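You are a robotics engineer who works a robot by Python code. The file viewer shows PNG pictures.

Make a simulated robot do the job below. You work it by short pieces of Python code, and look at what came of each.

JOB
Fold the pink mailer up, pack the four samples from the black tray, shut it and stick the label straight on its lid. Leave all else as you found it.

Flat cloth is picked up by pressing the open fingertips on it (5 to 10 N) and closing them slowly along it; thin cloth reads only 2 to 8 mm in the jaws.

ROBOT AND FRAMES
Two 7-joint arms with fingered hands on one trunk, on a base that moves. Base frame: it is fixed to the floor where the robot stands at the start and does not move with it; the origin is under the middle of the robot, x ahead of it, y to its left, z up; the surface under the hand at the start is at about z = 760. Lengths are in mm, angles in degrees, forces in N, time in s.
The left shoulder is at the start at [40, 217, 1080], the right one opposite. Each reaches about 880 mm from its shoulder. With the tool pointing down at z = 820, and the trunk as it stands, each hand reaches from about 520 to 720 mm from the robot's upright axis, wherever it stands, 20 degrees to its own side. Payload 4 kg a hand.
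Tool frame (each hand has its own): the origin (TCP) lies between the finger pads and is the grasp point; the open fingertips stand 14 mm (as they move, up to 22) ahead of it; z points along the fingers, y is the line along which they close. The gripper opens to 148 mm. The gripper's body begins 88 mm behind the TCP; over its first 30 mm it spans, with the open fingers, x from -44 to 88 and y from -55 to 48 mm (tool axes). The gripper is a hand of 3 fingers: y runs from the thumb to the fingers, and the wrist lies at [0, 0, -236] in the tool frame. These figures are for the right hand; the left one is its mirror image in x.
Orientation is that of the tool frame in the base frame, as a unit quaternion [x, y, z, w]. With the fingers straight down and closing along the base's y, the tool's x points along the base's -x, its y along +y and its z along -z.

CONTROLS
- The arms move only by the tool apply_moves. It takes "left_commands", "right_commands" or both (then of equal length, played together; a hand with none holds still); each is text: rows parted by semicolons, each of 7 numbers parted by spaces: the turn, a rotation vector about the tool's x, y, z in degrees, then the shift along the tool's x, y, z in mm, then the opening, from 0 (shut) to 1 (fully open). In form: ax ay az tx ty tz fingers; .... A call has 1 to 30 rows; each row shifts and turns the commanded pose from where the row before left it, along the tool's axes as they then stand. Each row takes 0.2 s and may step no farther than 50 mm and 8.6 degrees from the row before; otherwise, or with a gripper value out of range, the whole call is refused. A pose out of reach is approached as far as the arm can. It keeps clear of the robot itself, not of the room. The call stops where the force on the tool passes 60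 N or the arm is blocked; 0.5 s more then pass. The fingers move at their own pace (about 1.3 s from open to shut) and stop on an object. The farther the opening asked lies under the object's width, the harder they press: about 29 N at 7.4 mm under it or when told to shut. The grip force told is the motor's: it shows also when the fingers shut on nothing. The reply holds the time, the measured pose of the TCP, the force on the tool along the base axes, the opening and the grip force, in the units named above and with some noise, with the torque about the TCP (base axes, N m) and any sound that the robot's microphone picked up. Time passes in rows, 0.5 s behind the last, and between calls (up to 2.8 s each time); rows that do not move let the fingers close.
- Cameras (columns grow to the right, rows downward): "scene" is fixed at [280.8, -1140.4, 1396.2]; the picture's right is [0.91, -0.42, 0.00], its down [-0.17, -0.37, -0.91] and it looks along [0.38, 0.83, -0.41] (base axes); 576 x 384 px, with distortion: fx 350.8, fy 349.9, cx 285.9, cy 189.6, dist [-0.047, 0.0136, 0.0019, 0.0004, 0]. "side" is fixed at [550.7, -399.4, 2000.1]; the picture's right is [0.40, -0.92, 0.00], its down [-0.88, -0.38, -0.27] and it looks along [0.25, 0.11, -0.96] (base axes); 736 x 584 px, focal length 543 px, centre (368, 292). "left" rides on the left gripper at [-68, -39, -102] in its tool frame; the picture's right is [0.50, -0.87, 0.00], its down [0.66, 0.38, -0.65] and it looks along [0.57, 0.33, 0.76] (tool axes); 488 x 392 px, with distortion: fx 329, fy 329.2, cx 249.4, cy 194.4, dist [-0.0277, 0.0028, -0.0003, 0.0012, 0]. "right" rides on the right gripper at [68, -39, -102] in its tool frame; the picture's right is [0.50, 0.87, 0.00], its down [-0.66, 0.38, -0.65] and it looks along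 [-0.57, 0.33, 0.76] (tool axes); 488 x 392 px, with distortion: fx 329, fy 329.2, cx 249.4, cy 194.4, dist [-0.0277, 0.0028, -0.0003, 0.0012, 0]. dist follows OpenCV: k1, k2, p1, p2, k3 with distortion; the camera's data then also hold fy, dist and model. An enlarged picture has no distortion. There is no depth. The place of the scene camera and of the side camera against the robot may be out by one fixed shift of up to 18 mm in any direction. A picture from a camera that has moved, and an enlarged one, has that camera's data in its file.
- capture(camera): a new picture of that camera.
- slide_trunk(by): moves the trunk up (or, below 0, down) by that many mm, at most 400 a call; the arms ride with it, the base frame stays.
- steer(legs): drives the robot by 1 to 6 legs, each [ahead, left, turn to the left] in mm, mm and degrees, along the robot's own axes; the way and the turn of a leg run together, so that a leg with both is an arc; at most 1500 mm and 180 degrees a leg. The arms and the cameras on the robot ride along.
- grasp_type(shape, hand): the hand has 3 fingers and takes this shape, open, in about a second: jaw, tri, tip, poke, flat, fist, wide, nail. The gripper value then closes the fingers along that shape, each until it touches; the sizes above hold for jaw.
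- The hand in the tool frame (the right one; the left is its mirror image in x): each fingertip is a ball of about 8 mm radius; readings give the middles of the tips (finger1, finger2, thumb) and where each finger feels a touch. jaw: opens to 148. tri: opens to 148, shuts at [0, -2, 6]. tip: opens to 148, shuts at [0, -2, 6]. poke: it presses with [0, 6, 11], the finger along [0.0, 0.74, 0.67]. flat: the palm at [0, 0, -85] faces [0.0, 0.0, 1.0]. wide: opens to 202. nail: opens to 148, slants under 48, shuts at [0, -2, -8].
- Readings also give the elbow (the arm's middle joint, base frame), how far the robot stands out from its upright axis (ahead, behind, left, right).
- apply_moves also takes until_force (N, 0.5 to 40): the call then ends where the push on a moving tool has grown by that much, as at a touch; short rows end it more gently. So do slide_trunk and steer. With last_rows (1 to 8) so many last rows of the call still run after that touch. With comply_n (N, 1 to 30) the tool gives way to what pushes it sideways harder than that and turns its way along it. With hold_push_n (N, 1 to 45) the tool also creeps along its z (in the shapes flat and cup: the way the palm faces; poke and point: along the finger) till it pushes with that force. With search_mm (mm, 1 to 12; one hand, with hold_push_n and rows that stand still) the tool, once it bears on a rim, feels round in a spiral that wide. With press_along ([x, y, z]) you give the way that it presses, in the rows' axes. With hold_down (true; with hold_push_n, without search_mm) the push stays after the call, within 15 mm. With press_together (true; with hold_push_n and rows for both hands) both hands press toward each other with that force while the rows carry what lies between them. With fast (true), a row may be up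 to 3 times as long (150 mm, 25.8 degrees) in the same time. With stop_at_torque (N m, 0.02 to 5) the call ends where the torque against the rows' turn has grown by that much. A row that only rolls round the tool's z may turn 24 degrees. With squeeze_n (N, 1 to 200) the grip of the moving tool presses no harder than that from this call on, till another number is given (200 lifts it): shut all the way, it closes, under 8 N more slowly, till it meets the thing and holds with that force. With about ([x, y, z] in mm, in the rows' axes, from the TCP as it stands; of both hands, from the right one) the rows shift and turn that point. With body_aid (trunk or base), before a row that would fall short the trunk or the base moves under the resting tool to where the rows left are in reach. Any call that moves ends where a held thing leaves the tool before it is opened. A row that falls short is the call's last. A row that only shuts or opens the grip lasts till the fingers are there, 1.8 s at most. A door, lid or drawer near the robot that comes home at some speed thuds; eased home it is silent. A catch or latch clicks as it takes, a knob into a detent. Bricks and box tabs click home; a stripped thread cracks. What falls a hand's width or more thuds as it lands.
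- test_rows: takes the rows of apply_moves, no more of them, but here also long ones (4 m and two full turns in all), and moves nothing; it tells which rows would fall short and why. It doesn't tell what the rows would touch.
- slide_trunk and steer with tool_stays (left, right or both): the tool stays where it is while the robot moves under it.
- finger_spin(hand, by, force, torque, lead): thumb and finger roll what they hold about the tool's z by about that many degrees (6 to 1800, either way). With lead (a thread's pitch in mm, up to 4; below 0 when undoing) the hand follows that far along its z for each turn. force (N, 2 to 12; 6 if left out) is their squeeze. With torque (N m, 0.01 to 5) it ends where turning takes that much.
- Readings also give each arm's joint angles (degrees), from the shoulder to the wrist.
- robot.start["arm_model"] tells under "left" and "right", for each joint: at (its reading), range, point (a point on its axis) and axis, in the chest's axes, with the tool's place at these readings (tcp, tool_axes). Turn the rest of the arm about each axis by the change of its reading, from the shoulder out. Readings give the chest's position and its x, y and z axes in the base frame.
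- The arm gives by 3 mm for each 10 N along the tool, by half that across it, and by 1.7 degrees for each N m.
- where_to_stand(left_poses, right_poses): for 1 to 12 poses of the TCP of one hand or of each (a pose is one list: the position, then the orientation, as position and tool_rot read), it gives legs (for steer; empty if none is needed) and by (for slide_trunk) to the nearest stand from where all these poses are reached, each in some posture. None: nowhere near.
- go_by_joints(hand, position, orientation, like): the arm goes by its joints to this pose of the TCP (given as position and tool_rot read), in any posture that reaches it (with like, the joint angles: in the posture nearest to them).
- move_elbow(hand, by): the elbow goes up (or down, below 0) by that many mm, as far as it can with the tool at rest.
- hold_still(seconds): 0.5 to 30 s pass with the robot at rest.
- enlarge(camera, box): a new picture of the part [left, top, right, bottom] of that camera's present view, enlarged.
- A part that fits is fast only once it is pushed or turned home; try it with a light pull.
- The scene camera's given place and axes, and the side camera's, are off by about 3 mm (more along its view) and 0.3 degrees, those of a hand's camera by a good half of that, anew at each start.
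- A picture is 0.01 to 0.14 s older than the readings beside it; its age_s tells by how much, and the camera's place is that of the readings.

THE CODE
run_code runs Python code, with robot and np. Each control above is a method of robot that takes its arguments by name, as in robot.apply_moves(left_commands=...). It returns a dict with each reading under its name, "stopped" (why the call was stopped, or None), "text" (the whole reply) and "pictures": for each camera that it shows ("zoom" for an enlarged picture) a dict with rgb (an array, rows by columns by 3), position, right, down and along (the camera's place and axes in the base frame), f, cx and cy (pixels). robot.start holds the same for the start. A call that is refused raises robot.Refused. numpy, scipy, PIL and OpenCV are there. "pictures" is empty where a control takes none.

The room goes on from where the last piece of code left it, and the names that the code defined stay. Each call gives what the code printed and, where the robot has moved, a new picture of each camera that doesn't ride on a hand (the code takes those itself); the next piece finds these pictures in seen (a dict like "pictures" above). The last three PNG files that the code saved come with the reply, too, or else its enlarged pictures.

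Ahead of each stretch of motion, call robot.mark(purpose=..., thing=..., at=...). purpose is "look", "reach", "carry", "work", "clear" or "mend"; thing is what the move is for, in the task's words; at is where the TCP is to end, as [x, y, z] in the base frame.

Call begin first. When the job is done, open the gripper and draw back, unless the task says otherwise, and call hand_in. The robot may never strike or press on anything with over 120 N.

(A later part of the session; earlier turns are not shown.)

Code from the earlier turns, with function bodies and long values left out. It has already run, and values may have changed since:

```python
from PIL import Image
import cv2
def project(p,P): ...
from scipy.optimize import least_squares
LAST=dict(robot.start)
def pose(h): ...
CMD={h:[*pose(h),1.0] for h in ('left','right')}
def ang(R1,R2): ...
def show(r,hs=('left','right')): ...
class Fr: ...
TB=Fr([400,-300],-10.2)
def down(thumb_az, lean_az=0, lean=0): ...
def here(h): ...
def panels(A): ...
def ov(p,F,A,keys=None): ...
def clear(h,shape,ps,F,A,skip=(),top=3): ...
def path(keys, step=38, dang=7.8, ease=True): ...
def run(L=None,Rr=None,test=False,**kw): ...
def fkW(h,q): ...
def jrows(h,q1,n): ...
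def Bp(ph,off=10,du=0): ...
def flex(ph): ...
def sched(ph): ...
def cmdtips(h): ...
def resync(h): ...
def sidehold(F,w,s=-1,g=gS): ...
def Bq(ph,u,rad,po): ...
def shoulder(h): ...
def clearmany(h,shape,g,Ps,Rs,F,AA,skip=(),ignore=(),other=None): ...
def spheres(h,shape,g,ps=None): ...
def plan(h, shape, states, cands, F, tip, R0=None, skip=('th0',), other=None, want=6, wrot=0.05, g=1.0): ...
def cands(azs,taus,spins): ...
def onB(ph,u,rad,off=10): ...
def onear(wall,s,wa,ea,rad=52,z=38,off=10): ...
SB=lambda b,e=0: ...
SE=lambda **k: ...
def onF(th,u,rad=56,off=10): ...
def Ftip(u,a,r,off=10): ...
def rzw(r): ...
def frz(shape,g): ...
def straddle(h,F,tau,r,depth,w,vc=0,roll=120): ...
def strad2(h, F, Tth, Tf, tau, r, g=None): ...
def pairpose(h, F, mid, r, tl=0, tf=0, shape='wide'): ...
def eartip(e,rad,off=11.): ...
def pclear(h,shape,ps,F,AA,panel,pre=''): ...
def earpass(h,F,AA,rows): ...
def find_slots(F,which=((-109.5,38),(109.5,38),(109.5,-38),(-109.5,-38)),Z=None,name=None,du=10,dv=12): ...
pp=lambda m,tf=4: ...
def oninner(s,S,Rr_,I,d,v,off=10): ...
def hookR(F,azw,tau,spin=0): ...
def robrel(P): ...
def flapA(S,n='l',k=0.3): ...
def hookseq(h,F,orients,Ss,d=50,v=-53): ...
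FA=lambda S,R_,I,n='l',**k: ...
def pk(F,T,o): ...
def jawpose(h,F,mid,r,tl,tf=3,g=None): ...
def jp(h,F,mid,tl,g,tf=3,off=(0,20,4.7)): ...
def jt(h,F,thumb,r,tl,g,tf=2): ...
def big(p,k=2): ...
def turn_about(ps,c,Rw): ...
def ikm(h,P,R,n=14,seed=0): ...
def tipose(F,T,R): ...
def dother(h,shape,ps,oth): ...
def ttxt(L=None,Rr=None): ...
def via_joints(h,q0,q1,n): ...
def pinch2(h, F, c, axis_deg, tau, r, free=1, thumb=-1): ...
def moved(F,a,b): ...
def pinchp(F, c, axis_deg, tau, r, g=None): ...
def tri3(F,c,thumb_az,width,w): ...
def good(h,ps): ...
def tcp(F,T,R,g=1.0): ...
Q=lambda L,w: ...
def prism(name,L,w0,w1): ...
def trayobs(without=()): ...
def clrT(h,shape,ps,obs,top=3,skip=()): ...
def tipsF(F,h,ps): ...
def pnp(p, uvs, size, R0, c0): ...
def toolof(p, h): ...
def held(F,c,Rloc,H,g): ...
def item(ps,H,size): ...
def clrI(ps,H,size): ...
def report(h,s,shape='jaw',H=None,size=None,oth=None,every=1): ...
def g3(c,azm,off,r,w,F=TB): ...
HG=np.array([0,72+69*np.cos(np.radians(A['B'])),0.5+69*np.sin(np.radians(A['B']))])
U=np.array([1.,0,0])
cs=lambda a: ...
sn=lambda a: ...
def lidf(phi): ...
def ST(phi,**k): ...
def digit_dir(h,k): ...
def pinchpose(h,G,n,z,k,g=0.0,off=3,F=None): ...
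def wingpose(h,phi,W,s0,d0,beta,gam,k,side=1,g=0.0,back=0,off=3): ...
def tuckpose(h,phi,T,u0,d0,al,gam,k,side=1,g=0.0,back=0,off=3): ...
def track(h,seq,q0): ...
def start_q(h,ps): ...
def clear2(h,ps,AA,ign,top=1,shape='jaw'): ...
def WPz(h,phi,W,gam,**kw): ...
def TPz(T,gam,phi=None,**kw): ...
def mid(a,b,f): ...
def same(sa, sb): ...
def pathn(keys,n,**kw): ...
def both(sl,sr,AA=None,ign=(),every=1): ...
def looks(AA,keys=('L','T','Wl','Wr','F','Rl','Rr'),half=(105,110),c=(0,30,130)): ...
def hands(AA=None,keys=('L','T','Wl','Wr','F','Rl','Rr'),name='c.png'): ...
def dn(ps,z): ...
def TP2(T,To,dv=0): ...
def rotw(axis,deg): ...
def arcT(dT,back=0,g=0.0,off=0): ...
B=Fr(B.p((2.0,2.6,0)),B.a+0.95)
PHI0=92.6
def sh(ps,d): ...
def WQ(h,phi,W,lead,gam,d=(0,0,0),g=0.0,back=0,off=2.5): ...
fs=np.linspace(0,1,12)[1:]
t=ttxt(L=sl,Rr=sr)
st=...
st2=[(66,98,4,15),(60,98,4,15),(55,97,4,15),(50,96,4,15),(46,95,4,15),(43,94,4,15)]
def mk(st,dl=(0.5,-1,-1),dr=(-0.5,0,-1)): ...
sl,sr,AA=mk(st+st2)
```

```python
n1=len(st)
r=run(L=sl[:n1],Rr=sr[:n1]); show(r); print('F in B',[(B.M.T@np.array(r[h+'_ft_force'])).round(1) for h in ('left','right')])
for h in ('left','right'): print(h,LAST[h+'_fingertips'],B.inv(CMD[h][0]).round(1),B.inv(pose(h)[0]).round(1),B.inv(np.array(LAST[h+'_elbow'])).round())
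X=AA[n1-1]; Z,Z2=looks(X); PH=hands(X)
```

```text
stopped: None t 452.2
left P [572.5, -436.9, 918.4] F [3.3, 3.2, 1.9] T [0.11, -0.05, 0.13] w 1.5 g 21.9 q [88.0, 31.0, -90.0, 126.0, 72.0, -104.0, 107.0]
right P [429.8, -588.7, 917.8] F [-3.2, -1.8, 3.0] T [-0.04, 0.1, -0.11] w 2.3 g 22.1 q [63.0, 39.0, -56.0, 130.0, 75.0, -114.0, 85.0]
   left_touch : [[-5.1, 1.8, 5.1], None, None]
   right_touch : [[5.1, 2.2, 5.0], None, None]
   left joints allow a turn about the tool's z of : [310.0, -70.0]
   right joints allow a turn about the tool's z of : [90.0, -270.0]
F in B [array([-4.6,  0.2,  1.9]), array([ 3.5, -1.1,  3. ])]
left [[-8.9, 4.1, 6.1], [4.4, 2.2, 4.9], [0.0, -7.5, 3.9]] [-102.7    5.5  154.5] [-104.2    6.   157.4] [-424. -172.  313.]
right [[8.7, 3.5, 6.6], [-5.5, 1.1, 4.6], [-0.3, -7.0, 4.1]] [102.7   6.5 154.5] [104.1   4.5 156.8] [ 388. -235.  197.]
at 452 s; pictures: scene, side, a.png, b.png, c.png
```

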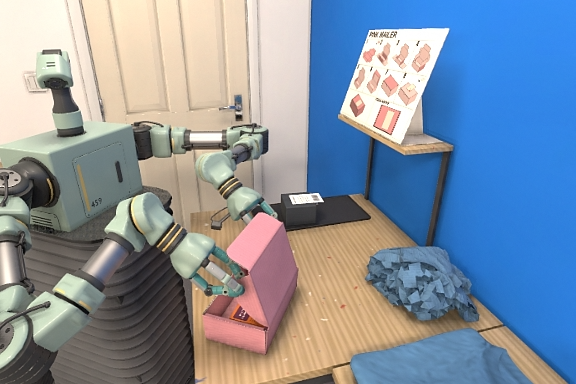

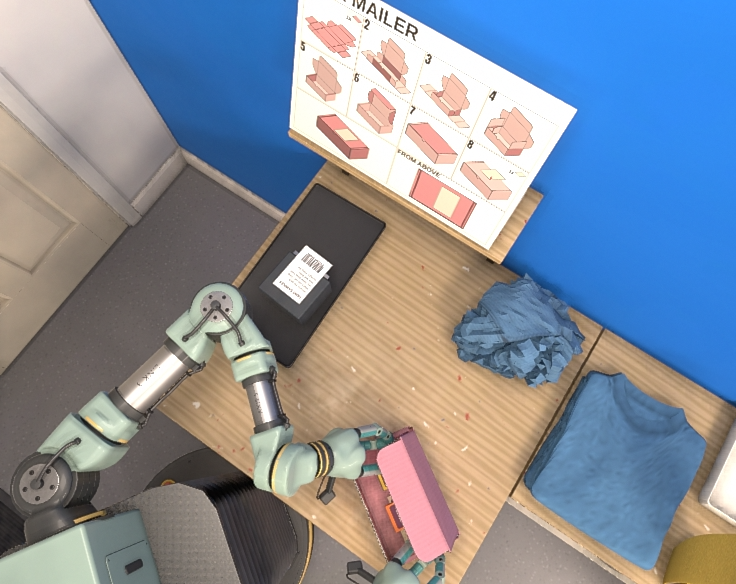

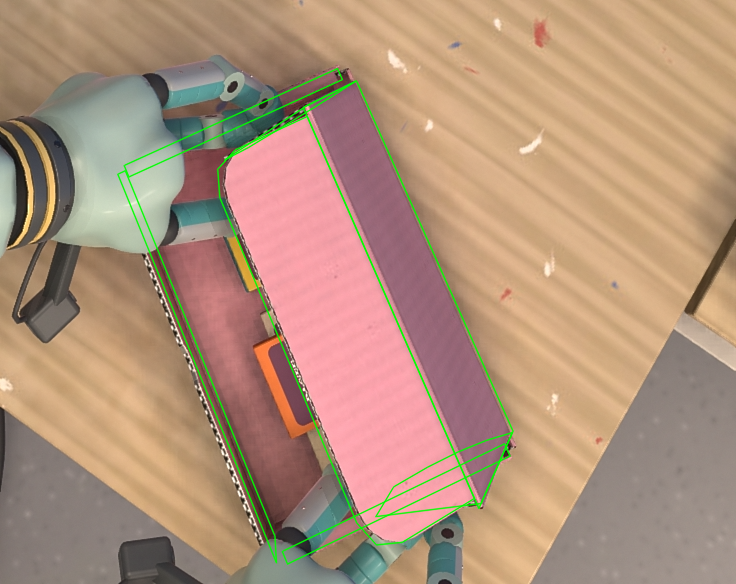

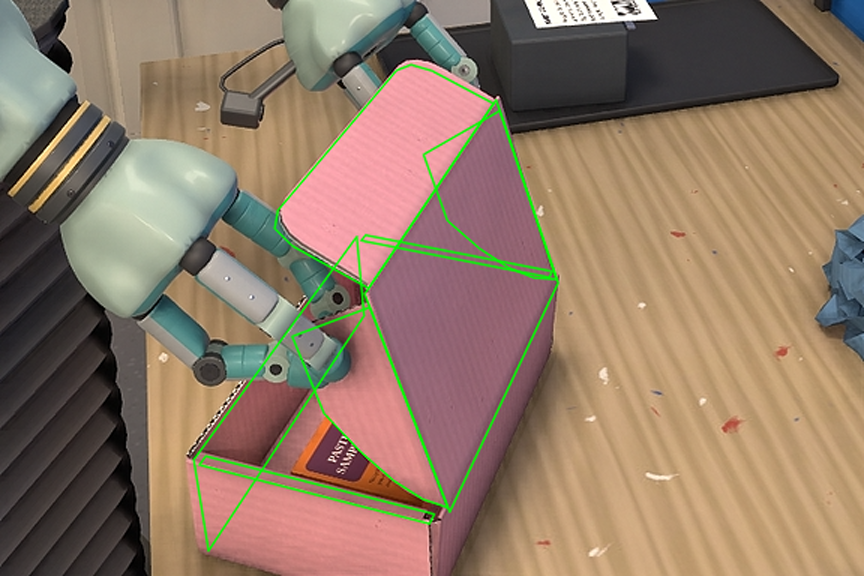

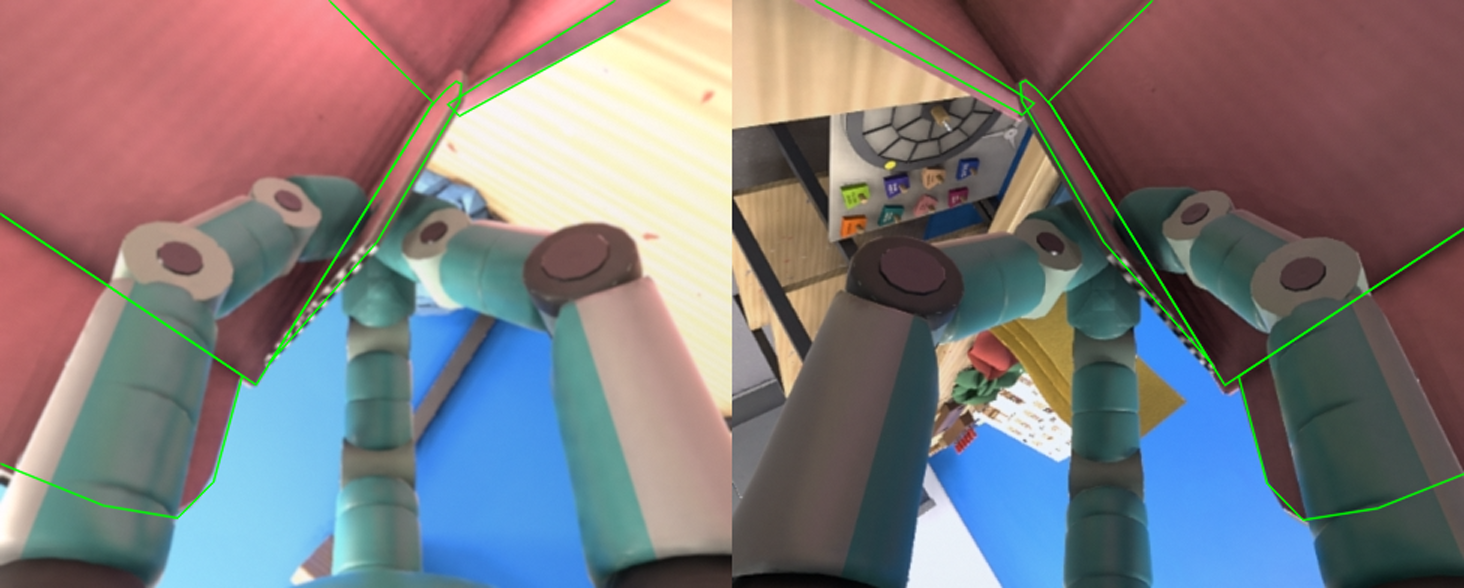

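```python
st2=[(67,98,4,15),(62,98,4,15),(57,98,4,15),(52,97,4,15),(48,96,4,15),(44,95,4,16)]
sl,sr,AA=mk(st2,(0.5,-2,-1),(-0.5,-1,-1))
robot.mark(purpose='work',thing="mailer's lid",at=[float(x) for x in sl[-1][0]])
r=run(L=sl,Rr=sr,until_force=9); show(r); print('F in B',[(B.M.T@np.array(r[h+'_ft_force'])).round(1) for h in ('left','right')])
for h in ('left','right'): print(h,LAST[h+'_fingertips'],B.inv(CMD[h][0]).round(1),B.inv(pose(h)[0]).round(1),B.inv(np.array(LAST[h+'_elbow'])).round())
X=AA[-1]; Z,Z2=looks(X,c=(0,0,100)); PH=hands()
```

```text
stopped: None t 455.1
left P [548.4, -411.9, 873.7] F [3.2, 3.5, 2.0] T [0.02, -0.08, 0.2] w 1.5 g 22.1 q [73.0, 31.0, -106.0, 135.0, 25.0, -118.0, 119.0]
right P [403.4, -567.0, 874.5] F [-3.9, -3.0, 0.2] T [-0.06, 0.06, -0.23] w 2.3 g 22.4 q [39.0, 46.0, -65.0, 139.0, 11.0, -88.0, 77.0]
   left_touch : [[-4.9, 2.0, 4.7], None, None]
   right_touch : [[4.6, 2.6, 4.9], None, None]
   left joints allow a turn about the tool's z of : [340.0, -140.0]
   right joints allow a turn about the tool's z of : [170.0, -320.0]
F in B [array([-4.7, -0. ,  2. ]), array([ 4.9, -0.8,  0.2])]
left [[-8.9, 4.1, 6.1], [4.4, 2.2, 4.9], [0.0, -7.5, 3.9]] [-104.9  -27.8  111.6] [-106.2  -28.6  112.7] [-421. -191.  214.]
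right [[8.7, 3.5, 6.6], [-5.5, 1.1, 4.6], [-0.5, -7.0, 5.0]] [104.9 -26.8 111.6] [106.2 -29.6 113.5] [ 415. -326.  117.]
at 455 s; pictures: scene, side, a.png, b.png, c.png
```

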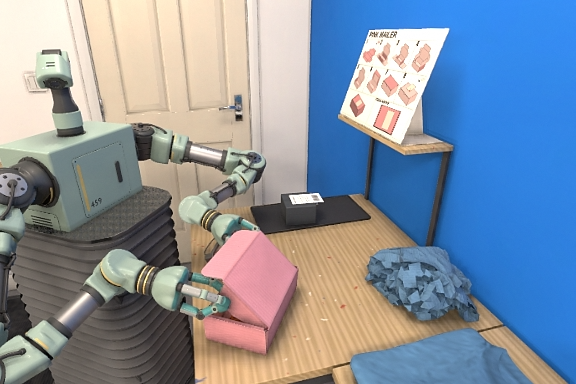

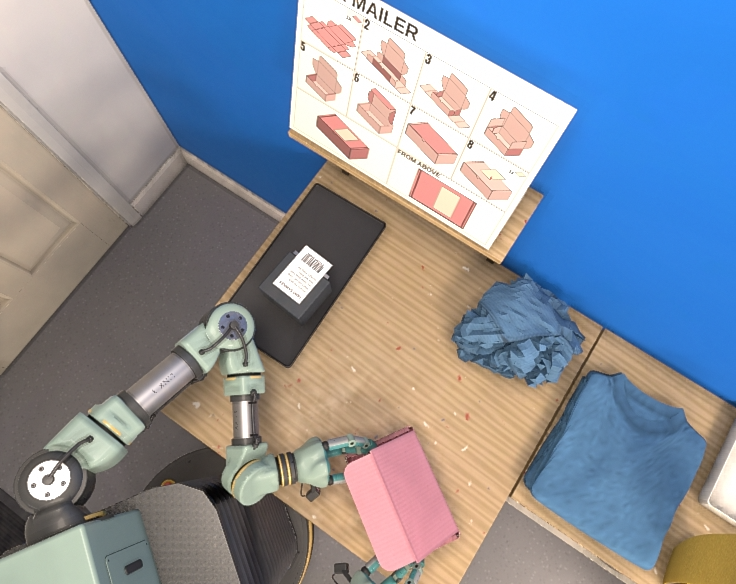

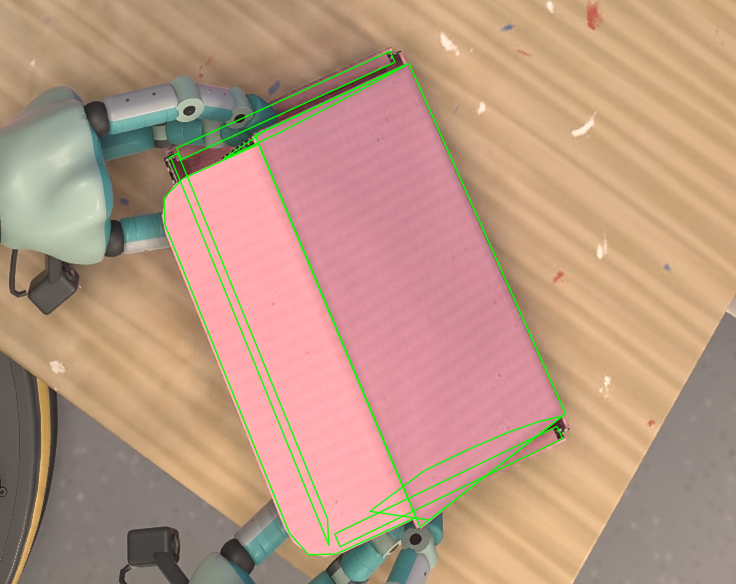

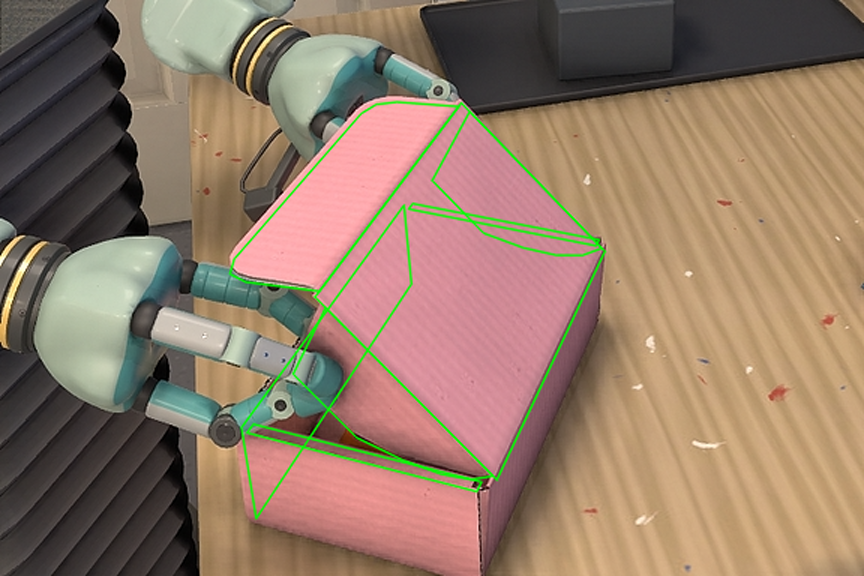

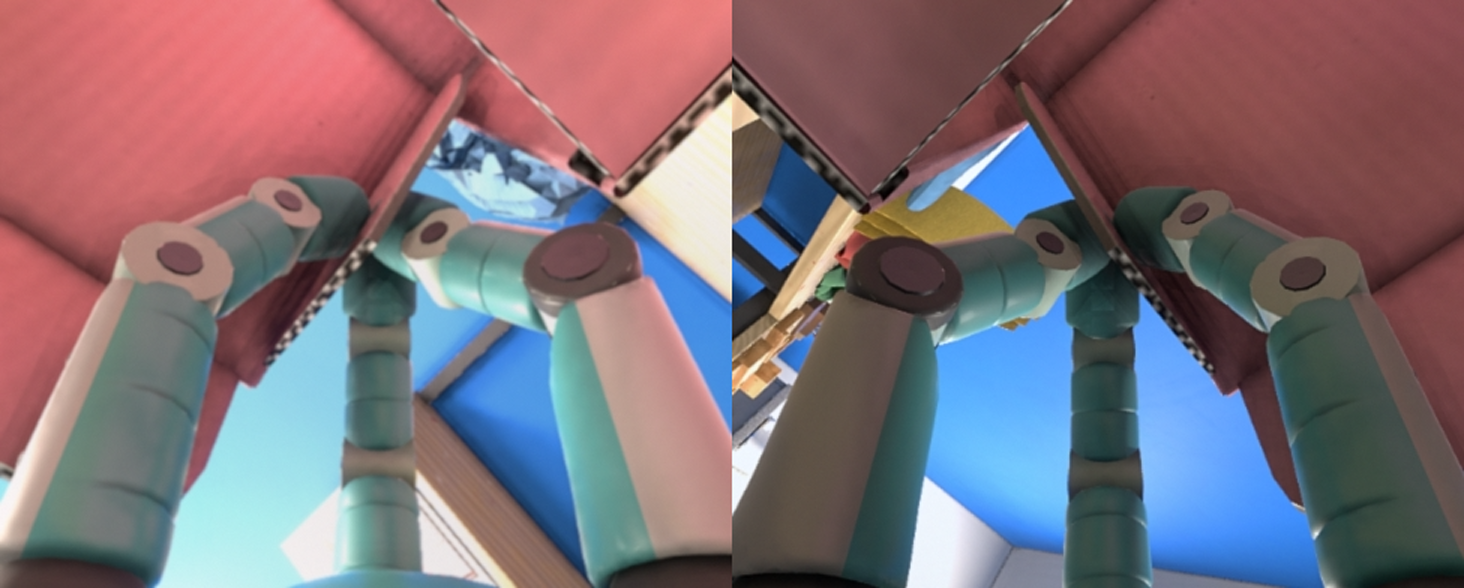

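```python
def touchpose(h,Rm,Pl,n,g=0.0,gap=0.0):
    # pose with orientation Rm (B axes) whose leading fingertip just touches the plane (Pl,n) at Pl; n points to the hand
    r=8+74*g; T=np.array([Rm@(digit_dir(h,k)*r+[0,0,6]) for k in range(3)]); d=T@n; lead=d<d.min()+1.5; c=T[lead].mean(0); c=c+n*(d.min()-c@n)
    return (B.p(Pl+n*(8.5+1.5+gap)-c),B.R(Rm),g)
def lidtouch(phi,s0,u0,Rm,gap=0,h='right',g=0.0):
    es,ed=lidf(phi); return touchpose(h,Rm,HG+u0*U+s0*es,-ed,g,gap)
dR=(-0.5,-1,-1); R0=here('right')
RV=down(-30,0,8)
k1=WQ('right',44,91,8,17,dR,g=0.14,off=4.5); k2=WQ('right',44,90,8,24,dR,g=0.14,back=40,off=4.5)
RP=lidtouch(44,58,25,RV,gap=22)
k3=(B.p((165,-55,145)),mid(k2,RP,0.25)[1],0.1); k4=(B.p((150,0,185)),mid(k2,RP,0.65)[1],0.0); k5=(B.p((70,48,165)),mid(k2,RP,0.95)[1],0.0)
sr=[k1,k1]+path([k1,WQ('right',44,90,8,20,dR,g=0.14,back=20,off=4.5),k2,k3,k4,k5,RP],step=30,dang=7.5)
X=ST(44,Wl=96,Wr=89); both(None,sr,X); print(ttxt(Rr=sr))
for ph in (44,30,15,0): print(ph,clear('right','jaw',lidtouch(ph,58,25,RV),B,ST(ph,Wl=90,Wr=90,T=100),top=5))
```

```text
0 [-105.  -28.  112.] [  73   30 -107  135   25 -117  118] 0 [(-5.6, 'f10.0', 'Wl')] | [110. -26. 111.] [ 40  48 -66 138  10 -83  77] 0 [(-1.5, 'th0.0', 'Wr')] 122.0
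1 [-105.  -28.  112.] [  73   30 -107  135   25 -117  118] 0 [(-5.6, 'f10.0', 'Wl')] | [110. -26. 111.] [ 40  48 -66 138  10 -83  77] 0 [(-1.5, 'th0.0', 'Wr')] 122.0
2 [-105.  -28.  112.] [  73   30 -107  135   25 -117  118] 0 [(-5.6, 'f10.0', 'Wl')] | [120. -53. 117.] [ 39  56 -66 142   7 -74  76] 2 [(3.1, 'f10.0', 'Wr')] 141.3
3 [-105.  -28.  112.] [  73   30 -107  135   25 -117  118] 0 [(-5.6, 'f10.0', 'Wl')] | [133. -66. 124.] [ 42  62 -67 142  13 -68  73] 24 [(18.3, 'f10.0', 'Wr')] 161.1
4 [-105.  -28.  112.] [  73   30 -107  135   25 -117  118] 0 [(-5.6, 'f10.0', 'Wl')] | [152. -62. 135.] [ 51  67 -68 142  30 -65  66] 17 [(23.4, 'f11.5', 'T')] 180.8
5 [-105.  -28.  112.] [  73   30 -107  135   25 -117  118] 0 [(-5.6, 'f10.0', 'Wl')] | [165. -55. 145.] [ 61  69 -69 141  48 -63  56] 0 [(32.8, 'f11.0', 'T')] 195.7
6 [-105.  -28.  112.] [  73   30 -107  135   25 -117  118] 0 [(-5.6, 'f10.0', 'Wl')] | [169. -46. 156.] [ 71  68 -71 136  67 -66  47] 0 [(36.8, 'f11.5', 'T')] 202.4
7 [-105.  -28.  112.] [  73   30 -107  135   25 -117  118] 0 [(-5.6, 'f10.0', 'Wl')] | [167. -33. 169.] [ 79  64 -73 130  83 -72  41] 0 [(38.4, 'f10.5', 'L')] 205.8
8 [-105.  -28.  112.] [  73   30 -107  135   25 -117  118] 0 [(-5.6, 'f10.0', 'Wl')] | [162. -17. 179.] [ 85  59 -75 122  97 -79  36] 0 [(34.2, 'f10.5', 'L')] 206.5
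9 [-105.  -28.  112.] [  73   30 -107  135   25 -117  118] 0 [(-5.6, 'f10.0', 'Wl')] | [152.  -3. 185.] [ 90  53 -77 113 107 -86  33] 0 [(32.1, 'f10.5', 'L')] 203.7
10 [-105.  -28.  112.] [  73   30 -107  135   25 -117  118] 0 [(-5.6, 'f10.0', 'Wl')] | [136.  12. 183.] [ 93  46 -80 104 115 -92  31] 0 [(27.8, 'f10.5', 'L')] 192.3
11 [-105.  -28.  112.] [  73   30 -107  135   25 -117  118] 0 [(-5.6, 'f10.0', 'Wl')] | [112.  27. 178.] [ 95  39 -83  94 122 -97  29] 0 [(26.9, 'th0.0', 'L')] 174.8
12 [-105.  -28.  112.] [  73   30 -107  135   25 -117  118] 0 [(-5.6, 'f10.0', 'Wl')] | [ 87.  40. 171.] [  96   31  -85   84  127 -102   27] 0 [(29.2, 'th0.0', 'L')] 158.7
13 [-105.  -28.  112.] [  73   30 -107  135   25 -117  118] 0 [(-5.6, 'f10.0', 'Wl')] | [ 62.  51. 161.] [  96   23  -87   73  132 -106   24] 0 [(30.7, 'th0.0', 'L')] 143.3
14 [-105.  -28.  112.] [  73   30 -107  135   25 -117  118] 0 [(-5.6, 'f10.0', 'Wl')] | [ 38.  59. 147.] [  95   18  -88   67  132 -107   23] 0 [(25.6, 'th0.0', 'L')] 123.1
15 [-105.  -28.  112.] [  73   30 -107  135   25 -117  118] 0 [(-5.6, 'f10.0', 'Wl')] | [ 26.  61. 139.] [  95   16  -88   64  132 -108   22] 0 [(21.5, 'th0.0', 'L')] 112.5
right hand would fall short: row 4 (row 4: joint 4 at its end (1 is at the shoulder); short by 8.0 mm and 2.0 degrees; another posture of the arm reaches the last pose; with body_aid the robot looks for a place from which the rows are in reach)
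44 [(-0.5, 'th0.0', 'L'), (0.9, 'f10.0', 'L'), (1.8, 'th0.5', 'L'), (4.4, 'f10.5', 'L'), (5.7, 'th1.0', 'L')]
30 [(-0.5, 'th0.0', 'L'), (1.2, 'f10.0', 'L'), (3.7, 'th0.5', 'L'), (6.3, 'f20.0', 'L'), (6.8, 'f10.5', 'L')]
15 [(-0.5, 'th0.0', 'L'), (1.4, 'f10.0', 'L'), (3.5, 'f20.0', 'L'), (5.4, 'th0.5', 'L'), (8.8, 'f10.5', 'L')]
0 [(-0.5, 'th0.0', 'L'), (0.5, 'f20.0', 'L'), (1.4, 'f10.0', 'L'), (6.5, 'th0.5', 'L'), (8.3, 'f20.5', 'L')]
at 455 s; pictures: scene, side
```

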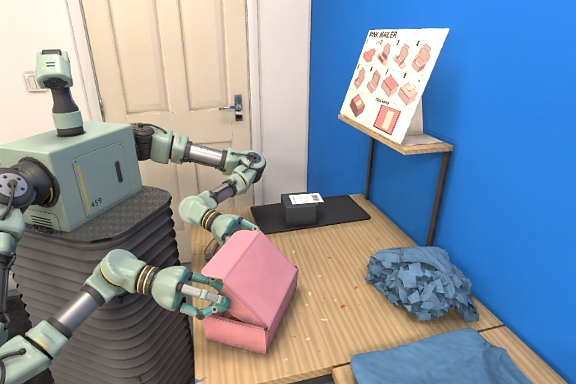

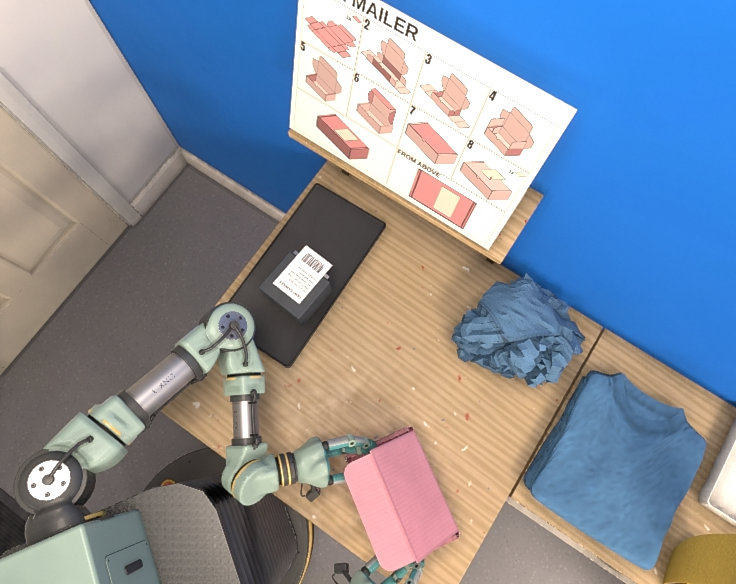

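```python
RV=down(-30,60,10)
def WO(h,gam,back,W=90,g=0.14,phi=44,d=None,off=4.5,lead=6):
    # fingers drawn back in the wing's plane while the wrist swings outward
    a=WQ(h,phi,W,lead,0,d,back=back,off=off); b=WQ(h,phi,W,lead,gam,d,off=off); Gt=off*digit_dir(h,1)+np.array([0,0,6.]); G=a[0]+a[1]@Gt
    return (G-b[1]@Gt,b[1],g)
k1=WO('right',18,0,91,d=dR); k15=WO('right',28,20,d=dR); k2=WO('right',42,42,d=dR)
RP=lidtouch(44,58,25,RV,gap=22)
k3=(B.p((150,-58,140)),mid(k2,RP,0.2)[1],0.14); k4=(B.p((150,0,185)),mid(k2,RP,0.62)[1],0.0); k5=(B.p((70,50,165)),mid(k2,RP,0.95)[1],0.0)
sr=[k1,k1]+path([k1,k15,k2,k3,k4,k5,RP],step=30,dang=7.8); sr=[(a,b,0.14 if i<9 else 0.0) for i,(a,b,_) in enumerate(sr)]
both(None,sr,X); print(ttxt(Rr=sr))
for ph in (44,30,15,0): print(ph,clear('right','jaw',lidtouch(ph,58,25,RV),B,ST(ph,Wl=90,Wr=90,T=100),top=5))
```

```text
0 [-105.  -28.  112.] [  73   30 -107  135   25 -117  118] 0 [(-5.6, 'f10.0', 'Wl')] | [110. -26. 111.] [ 41  50 -67 138  10 -79  75] 0 [(-1.1, 'th0.0', 'Wr')] 125.2
1 [-105.  -28.  112.] [  73   30 -107  135   25 -117  118] 0 [(-5.6, 'f10.0', 'Wl')] | [110. -26. 111.] [ 41  50 -67 138  10 -79  75] 0 [(-1.1, 'th0.0', 'Wr')] 125.2
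2 [-105.  -28.  112.] [  73   30 -107  135   25 -117  118] 0 [(-5.6, 'f10.0', 'Wl')] | [110. -40. 115.] [ 42  57 -68 138   5 -64  73] 0 [(-1.8, 'th0.0', 'Wr')] 134.3
3 [-105.  -28.  112.] [  73   30 -107  135   25 -117  118] 0 [(-5.6, 'f10.0', 'Wl')] | [109. -52. 118.] [ 41  62 -68 137  -1 -48  72] 0 [(-3.0, 'th0.0', 'Wr')] 141.8
4 [-105.  -28.  112.] [  73   30 -107  135   25 -117  118] 0 [(-5.6, 'f10.0', 'Wl')] | [109. -62. 121.] [ 40  66 -67 134  -8 -32  72] 0 [(1.6, 'th0.0', 'Wr')] 144.2
5 [-105.  -28.  112.] [  73   30 -107  135   25 -117  118] 0 [(-5.6, 'f10.0', 'Wl')] | [123. -66. 127.] [ 52  70 -76 135   6 -29  64] 0 [(15.0, 'th0.0', 'Wr')] 158.3
6 [-105.  -28.  112.] [  73   30 -107  135   25 -117  118] 0 [(-5.6, 'f10.0', 'Wl')] | [145. -61. 137.] [ 72  74 -90 134  31 -27  47] 0 [(22.2, 'f10.5', 'T')] 180.8
7 [-105.  -28.  112.] [  73   30 -107  135   25 -117  118] 0 [(-5.6, 'f10.0', 'Wl')] | [155. -52. 146.] [  90   73 -101  131   58  -30   31] 0 [(26.0, 'f10.5', 'T')] 190.9
8 [-105.  -28.  112.] [  73   30 -107  135   25 -117  118] 0 [(-5.6, 'f10.0', 'Wl')] | [159. -40. 159.] [ 101   69 -107  126   82  -37   19] 0 [(29.5, 'f10.5', 'T')] 197.6
9 [-105.  -28.  112.] [  73   30 -107  135   25 -117  118] 0 [(-5.6, 'f10.0', 'Wl')] | [160. -26. 171.] [ 108   64 -110  120   99  -46   12] 0 [(35.1, 'f10.0', 'L')] 210.2
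10 [-105.  -28.  112.] [  73   30 -107  135   25 -117  118] 0 [(-5.6, 'f10.0', 'Wl')] | [157. -12. 181.] [ 112   57 -111  112  113  -55    9] 0 [(34.5, 'f10.5', 'L')] 212.0
11 [-105.  -28.  112.] [  73   30 -107  135   25 -117  118] 0 [(-5.6, 'f10.0', 'Wl')] | [150.  -0. 185.] [ 114   50 -112  104  124  -63    7] 0 [(32.9, 'f10.5', 'L')] 208.8
12 [-105.  -28.  112.] [  73   30 -107  135   25 -117  118] 0 [(-5.6, 'f10.0', 'Wl')] | [135.  12. 183.] [ 115   42 -113   96  132  -71    7] 0 [(28.3, 'f10.0', 'L')] 197.0
13 [-105.  -28.  112.] [  73   30 -107  135   25 -117  118] 0 [(-5.6, 'f10.0', 'Wl')] | [112.  27. 178.] [ 114   33 -115   85  141  -79    6] 0 [(27.3, 'th0.0', 'L')] 179.9
14 [-105.  -28.  112.] [  73   30 -107  135   25 -117  118] 0 [(-5.6, 'f10.0', 'Wl')] | [ 87.  42. 171.] [ 112   23 -116   72  150  -89    6] 0 [(30.3, 'th0.0', 'L')] 163.4
15 [-105.  -28.  112.] [  73   30 -107  135   25 -117  118] 0 [(-5.6, 'f10.0', 'Wl')] | [ 62.  53. 162.] [ 109   14 -118   58  157  -98    6] 0 [(32.0, 'th0.0', 'L')] 147.2
16 [-105.  -28.  112.] [  73   30 -107  135   25 -117  118] 0 [(-5.6, 'f10.0', 'Wl')] | [ 38.  60. 147.] [ 106    8 -118   50  160 -102    6] 0 [(25.9, 'th0.0', 'L')] 125.6
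17 [-105.  -28.  112.] [  73   30 -107  135   25 -117  118] 0 [(-5.6, 'f10.0', 'Wl')] | [ 25.  62. 138.] [ 104    5 -118   46  161 -104    6] 0 [(21.5, 'th0.0', 'L')] 115.1
OK
44 [(-0.5, 'th0.0', 'L'), (0.4, 'f10.0', 'L'), (3.4, 'th0.5', 'L'), (5.1, 'f10.5', 'L'), (6.9, 'f20.0', 'L')]
30 [(-0.5, 'th0.0', 'L'), (0.6, 'f10.0', 'L'), (4.4, 'f20.0', 'L'), (5.1, 'th0.5', 'L'), (7.1, 'f10.5', 'L')]
15 [(-0.5, 'th0.0', 'L'), (0.7, 'f10.0', 'L'), (1.4, 'f20.0', 'L'), (6.5, 'th0.5', 'L'), (8.6, 'f10.5', 'L')]
0 [(-0.5, 'f20.0', 'L'), (0.7, 'th0.0', 'L'), (1.9, 'f10.0', 'L'), (6.3, 'f20.5', 'L'), (8.5, 'th0.5', 'L')]
at 455 s; pictures: scene, side
```

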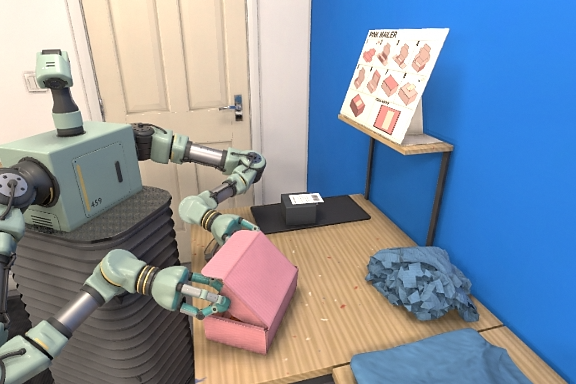

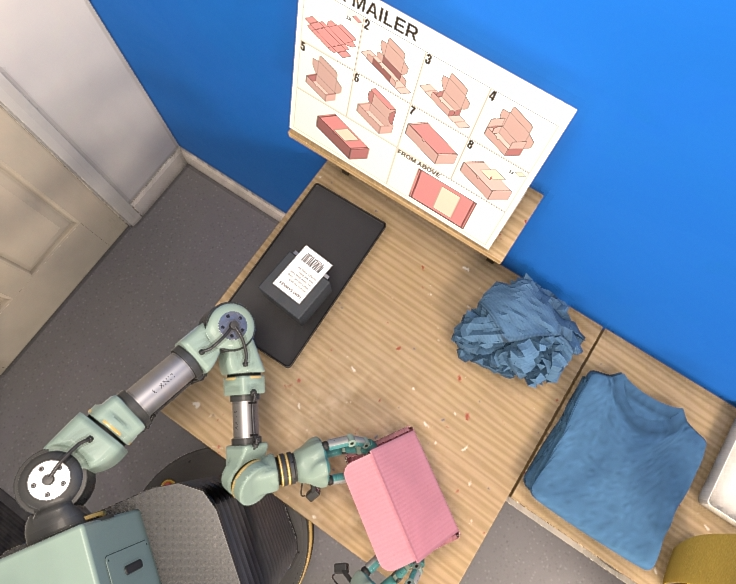

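```python
dL=(0.5,-2,-1); dR=(-0.5,-1,-1); dR2=(2,-1,-1)
sl=[WQ('left',43.5,90,6,16,dL)]*3
k0=WQ('right',43.5,90,6,17,dR); k1=WO('right',18,0,90,g=0.17,d=dR2)
sr=[k0,k1,k1]
robot.mark(purpose='clear',thing="mailer's right wing",at=[float(x) for x in k2[0]])
r=run(L=sl,Rr=sr); show(r); print('F in B',[(B.M.T@np.array(r[h+'_ft_force'])).round(1) for h in ('left','right')])
X=ST(44,Wl=90,Wr=90); Z,Z2=looks(X,c=(0,0,100)); PH=hands()
```

```text
stopped: None t 456.8
left P [548.0, -411.0, 872.9] F [0.7, 1.2, 2.8] T [0.06, -0.12, 0.1] w 1.5 g 21.7 q [74.0, 32.0, -109.0, 136.0, 23.0, -114.0, 116.0]
right P [400.1, -572.2, 873.0] F [0.3, 1.2, 0.2] T [-0.05, -0.06, -0.01] w 26.9 g 0.0 q [41.0, 50.0, -66.0, 138.0, 10.0, -79.0, 74.0]
   left_touch : [[-5.4, 2.8, 4.1], None, None]
   left joints allow a turn about the tool's z of : [330.0, -140.0]
   right joints allow a turn about the tool's z of : [170.0, -310.0]
F in B [array([-1.4, -0.3,  2.8]), array([-1.1, -0.6,  0.2])]
at 457 s; pictures: scene, side, a.png, b.png, c.png
```

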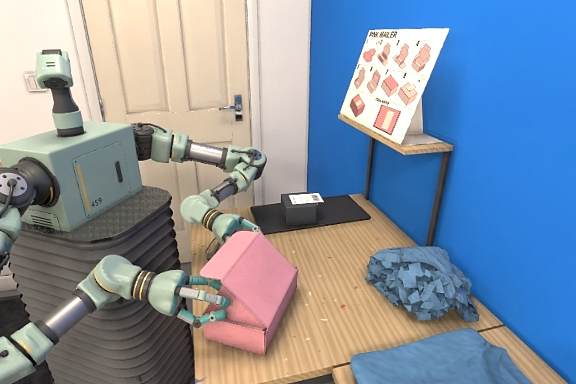

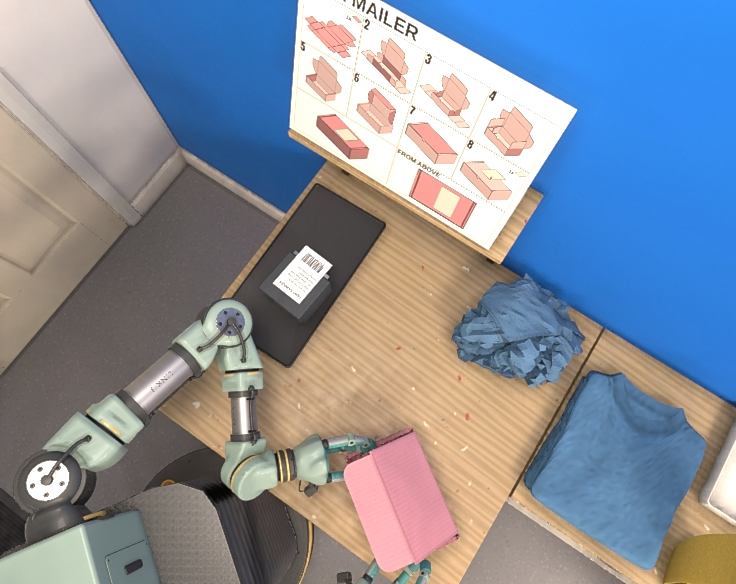

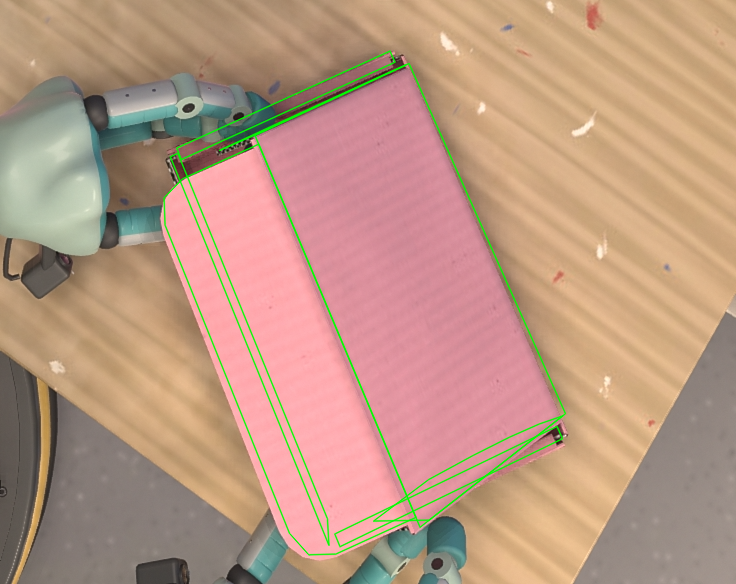

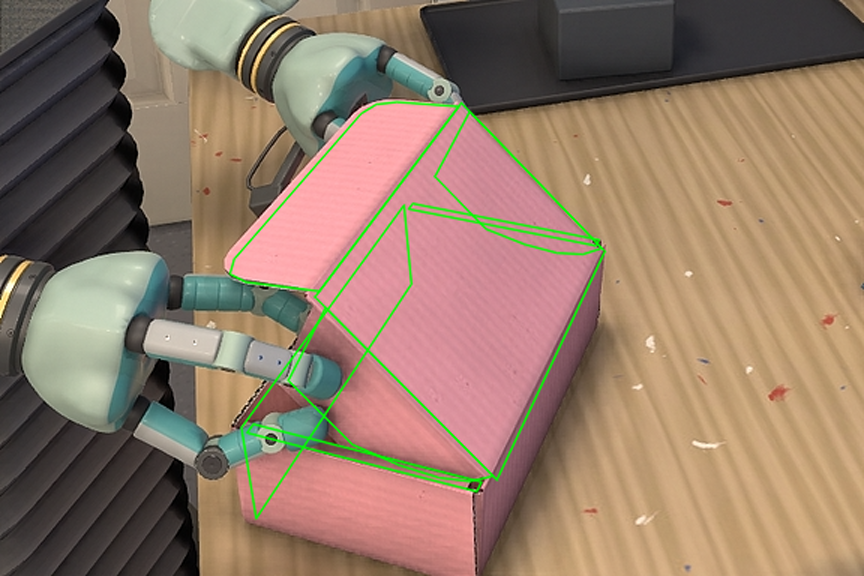

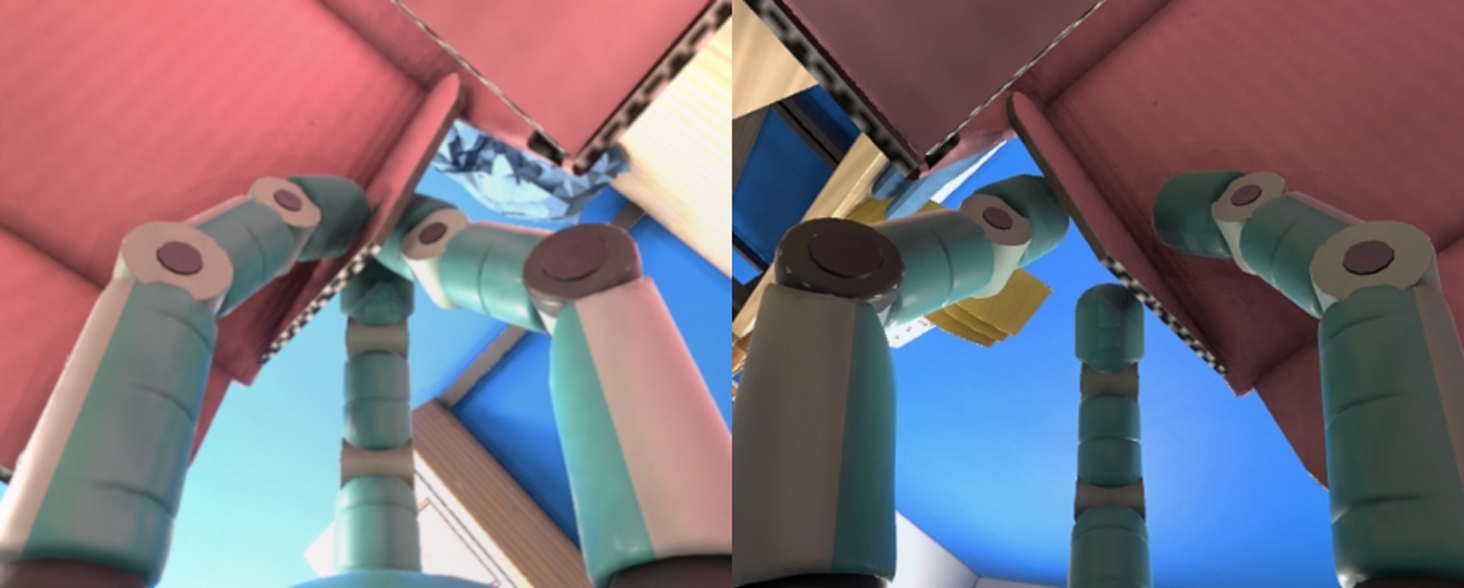

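```python
d3=(4,-2,0)
k1=here('right'); k15=WO('right',28,20,g=0.17,d=d3); k2=WO('right',42,44,g=0.17,d=d3)
RP=lidtouch(44,58,25,RV,gap=20)
k3=(B.p((152,-60,140)),mid(k2,RP,0.2)[1],0.14); k4=(B.p((150,0,185)),mid(k2,RP,0.62)[1],0.0); k5=(B.p((70,50,165)),mid(k2,RP,0.95)[1],0.0)
sr=path([k1,k15,k2,k3,k4,k5,RP],step=30,dang=7.8); sr=[(a,b,0.17 if i<6 else 0.0) for i,(a,b,_) in enumerate(sr)]
t=ttxt(Rr=sr); print(t)
if t=='OK':
    robot.mark(purpose='reach',thing="mailer's lid",at=[float(x) for x in lidtouch(44,58,25,RV)[0]])
    r=run(Rr=sr,squeeze_n=200); show(r); print('F in B',[(B.M.T@np.array(r[h+'_ft_force'])).round(1) for h in ('left','right')])
    print(LAST['right_fingertips'],B.inv(CMD['right'][0]).round(1),B.inv(pose('right')[0]).round(1))
    Z,Z2=looks(X,c=(0,0,100)); PH=hands(X)
```

```text
OK
stopped: None t 461.4
left P [548.3, -410.5, 872.5] F [-1.5, -0.9, 0.5] T [0.07, -0.07, 0.1] w 1.4 g 21.9 q [74.0, 32.0, -108.0, 136.0, 24.0, -115.0, 116.0]
right P [523.8, -569.5, 897.6] F [-0.7, 1.2, 0.0] T [-0.01, -0.04, 0.03] w 0.0 g 28.9 q [99.0, 8.0, -101.0, 48.0, 149.0, -112.0, 16.0]
   left_touch : [[-4.8, 2.6, 6.2], None, None]
   right joints allow a turn about the tool's z of : [160.0, -220.0]
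F in B [array([ 1.7, -0.5,  0.5]), array([-0.4, -1.3,  0. ])]
[[5.2, 2.4, 5.9], [-5.3, 2.7, 6.7], [-0.1, -5.8, 4.9]] [ 25.5  60.6 136.9] [ 26.2  60.4 136.6]
at 461 s; pictures: scene, side, a.png, b.png, c.png
```

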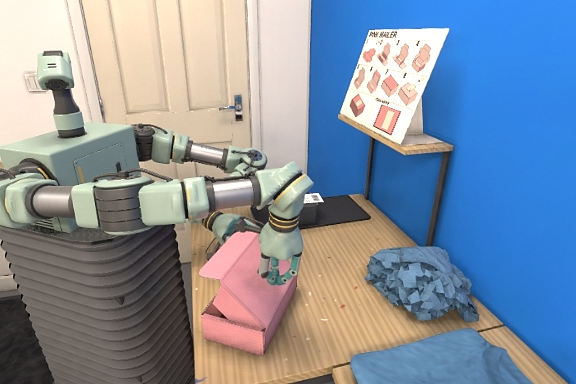

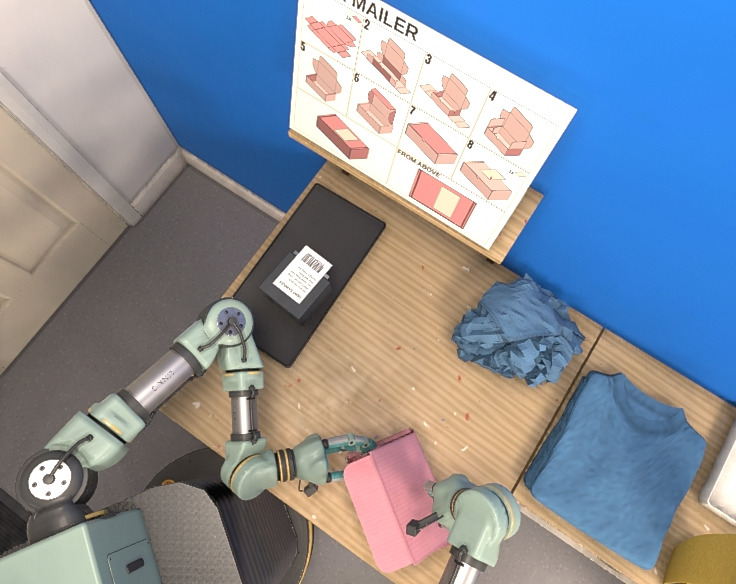

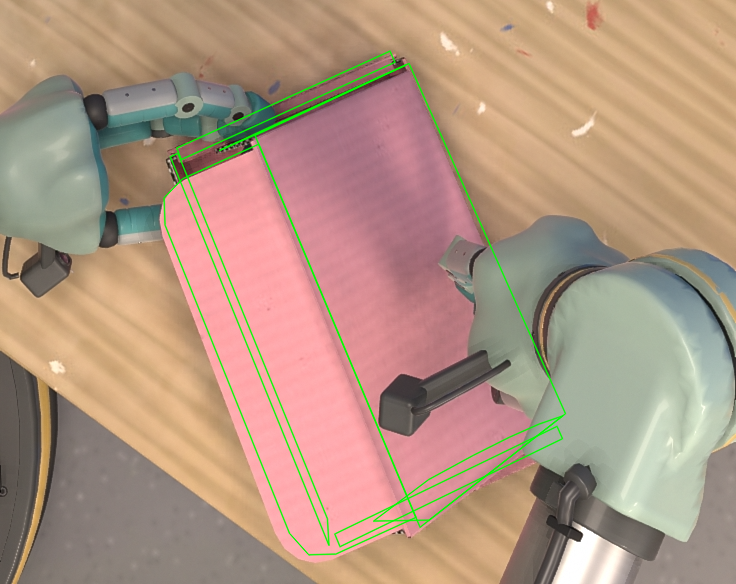

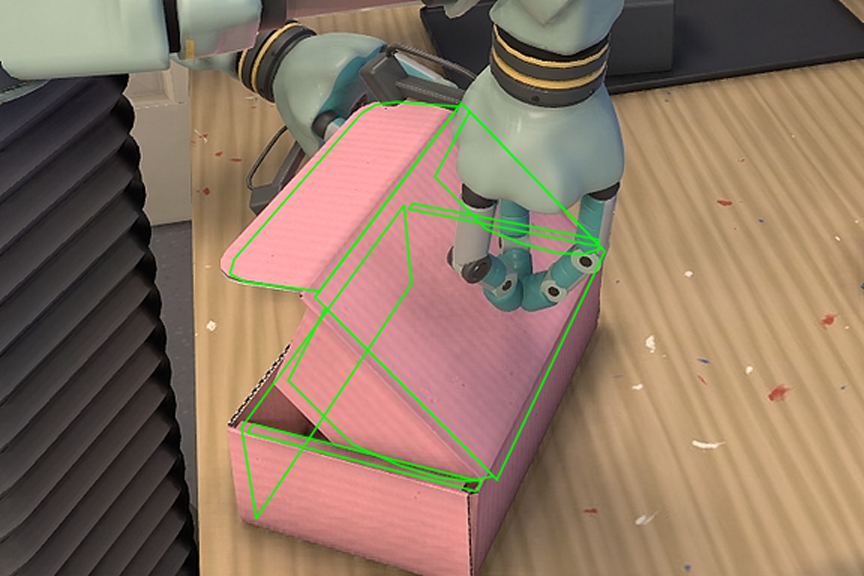

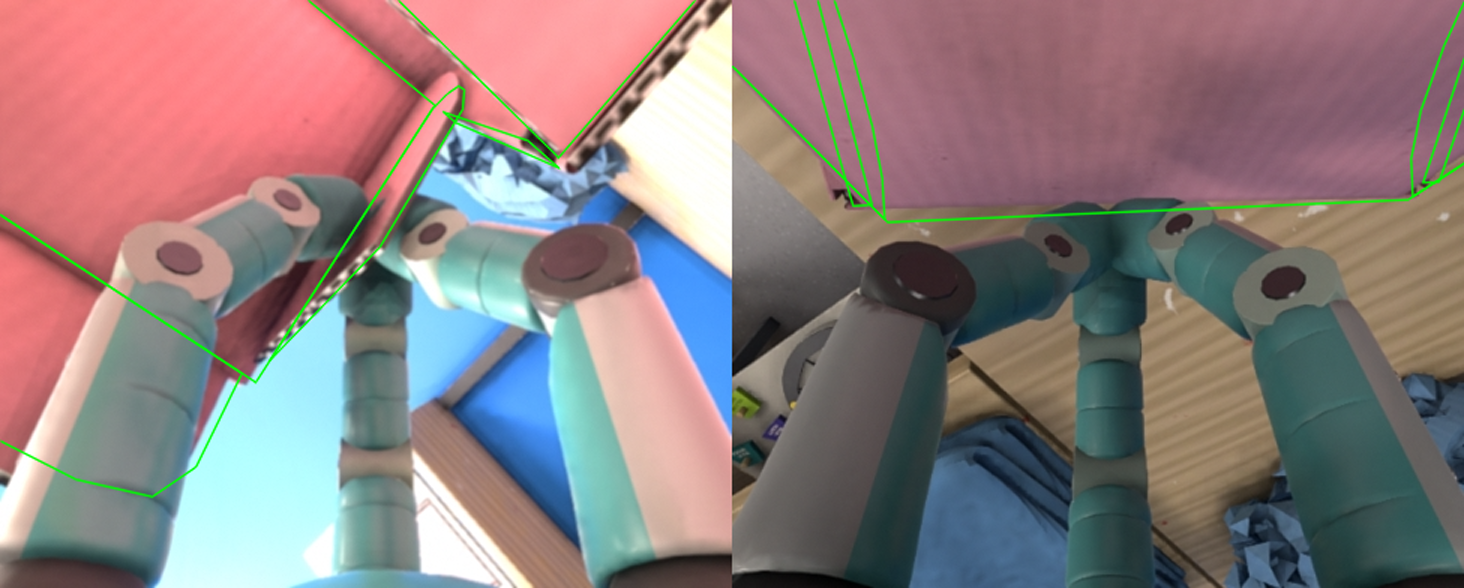

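```python
def fitall(obs,A0,keys):
    def mkk(x): return Fr(B.p((x[0],x[1],0)),B.a+x[2]),{**A0,**dict(zip(keys,x[3:]))}
    def f(x):
        F,AA=mkk(x); pn=panels(AA); return np.concatenate([project(p,F.p(pn[k][i]))[0]-uv for p,uv,k,i in obs])
    s=least_squares(f,[0,0,0]+[A0[k] for k in keys]); print(s.x.round(1),'px',np.linalg.norm(s.fun.reshape(-1,2),axis=1).round(1)); return mkk(s.x)
a=np.array
obs=[(Z,a([402,62]),'B',3),(Z,a([248,146]),'L',3),(Z,a([404,535]),'L',2),(Z,a([169,158]),'F',3),(Z2,a([231,425])/1.5,'F',2),(Z2,a([471,488])/1.5,'B',2),(Z2,a([301,294])/1.5,'L',2)]
Bn,An=fitall(obs,X,['L']); print(180-An['B']-An['L'])
Image.fromarray(ov(Z,Bn,An,('L','T','Wl','Wr','F','Rl','Rr'))).save('a.png'); Image.fromarray(cv2.resize(ov(Z2,Bn,An,('L','T','Wl','Wr','F','Rl','Rr')),None,fx=1.5,fy=1.5,interpolation=cv2.INTER_CUBIC)).save('b.png')
print([TB.inv(Bn.p(x)).round() for x in [(-117,-76,0),(117,-76,0),(117,76,0),(-117,76,0)]])
```

```text
[ 2.5 -5.1 -1.4 50.5] px [3.1 4.6 2.7 2.8 2.1 3.8 3.4]
43.052096309599875
[array([ 49., 129.,   0.]), array([243.,  -1.,   0.]), array([328., 125.,   0.]), array([133., 256.,   0.])]
at 461 s; pictures: a.png, b.png
```

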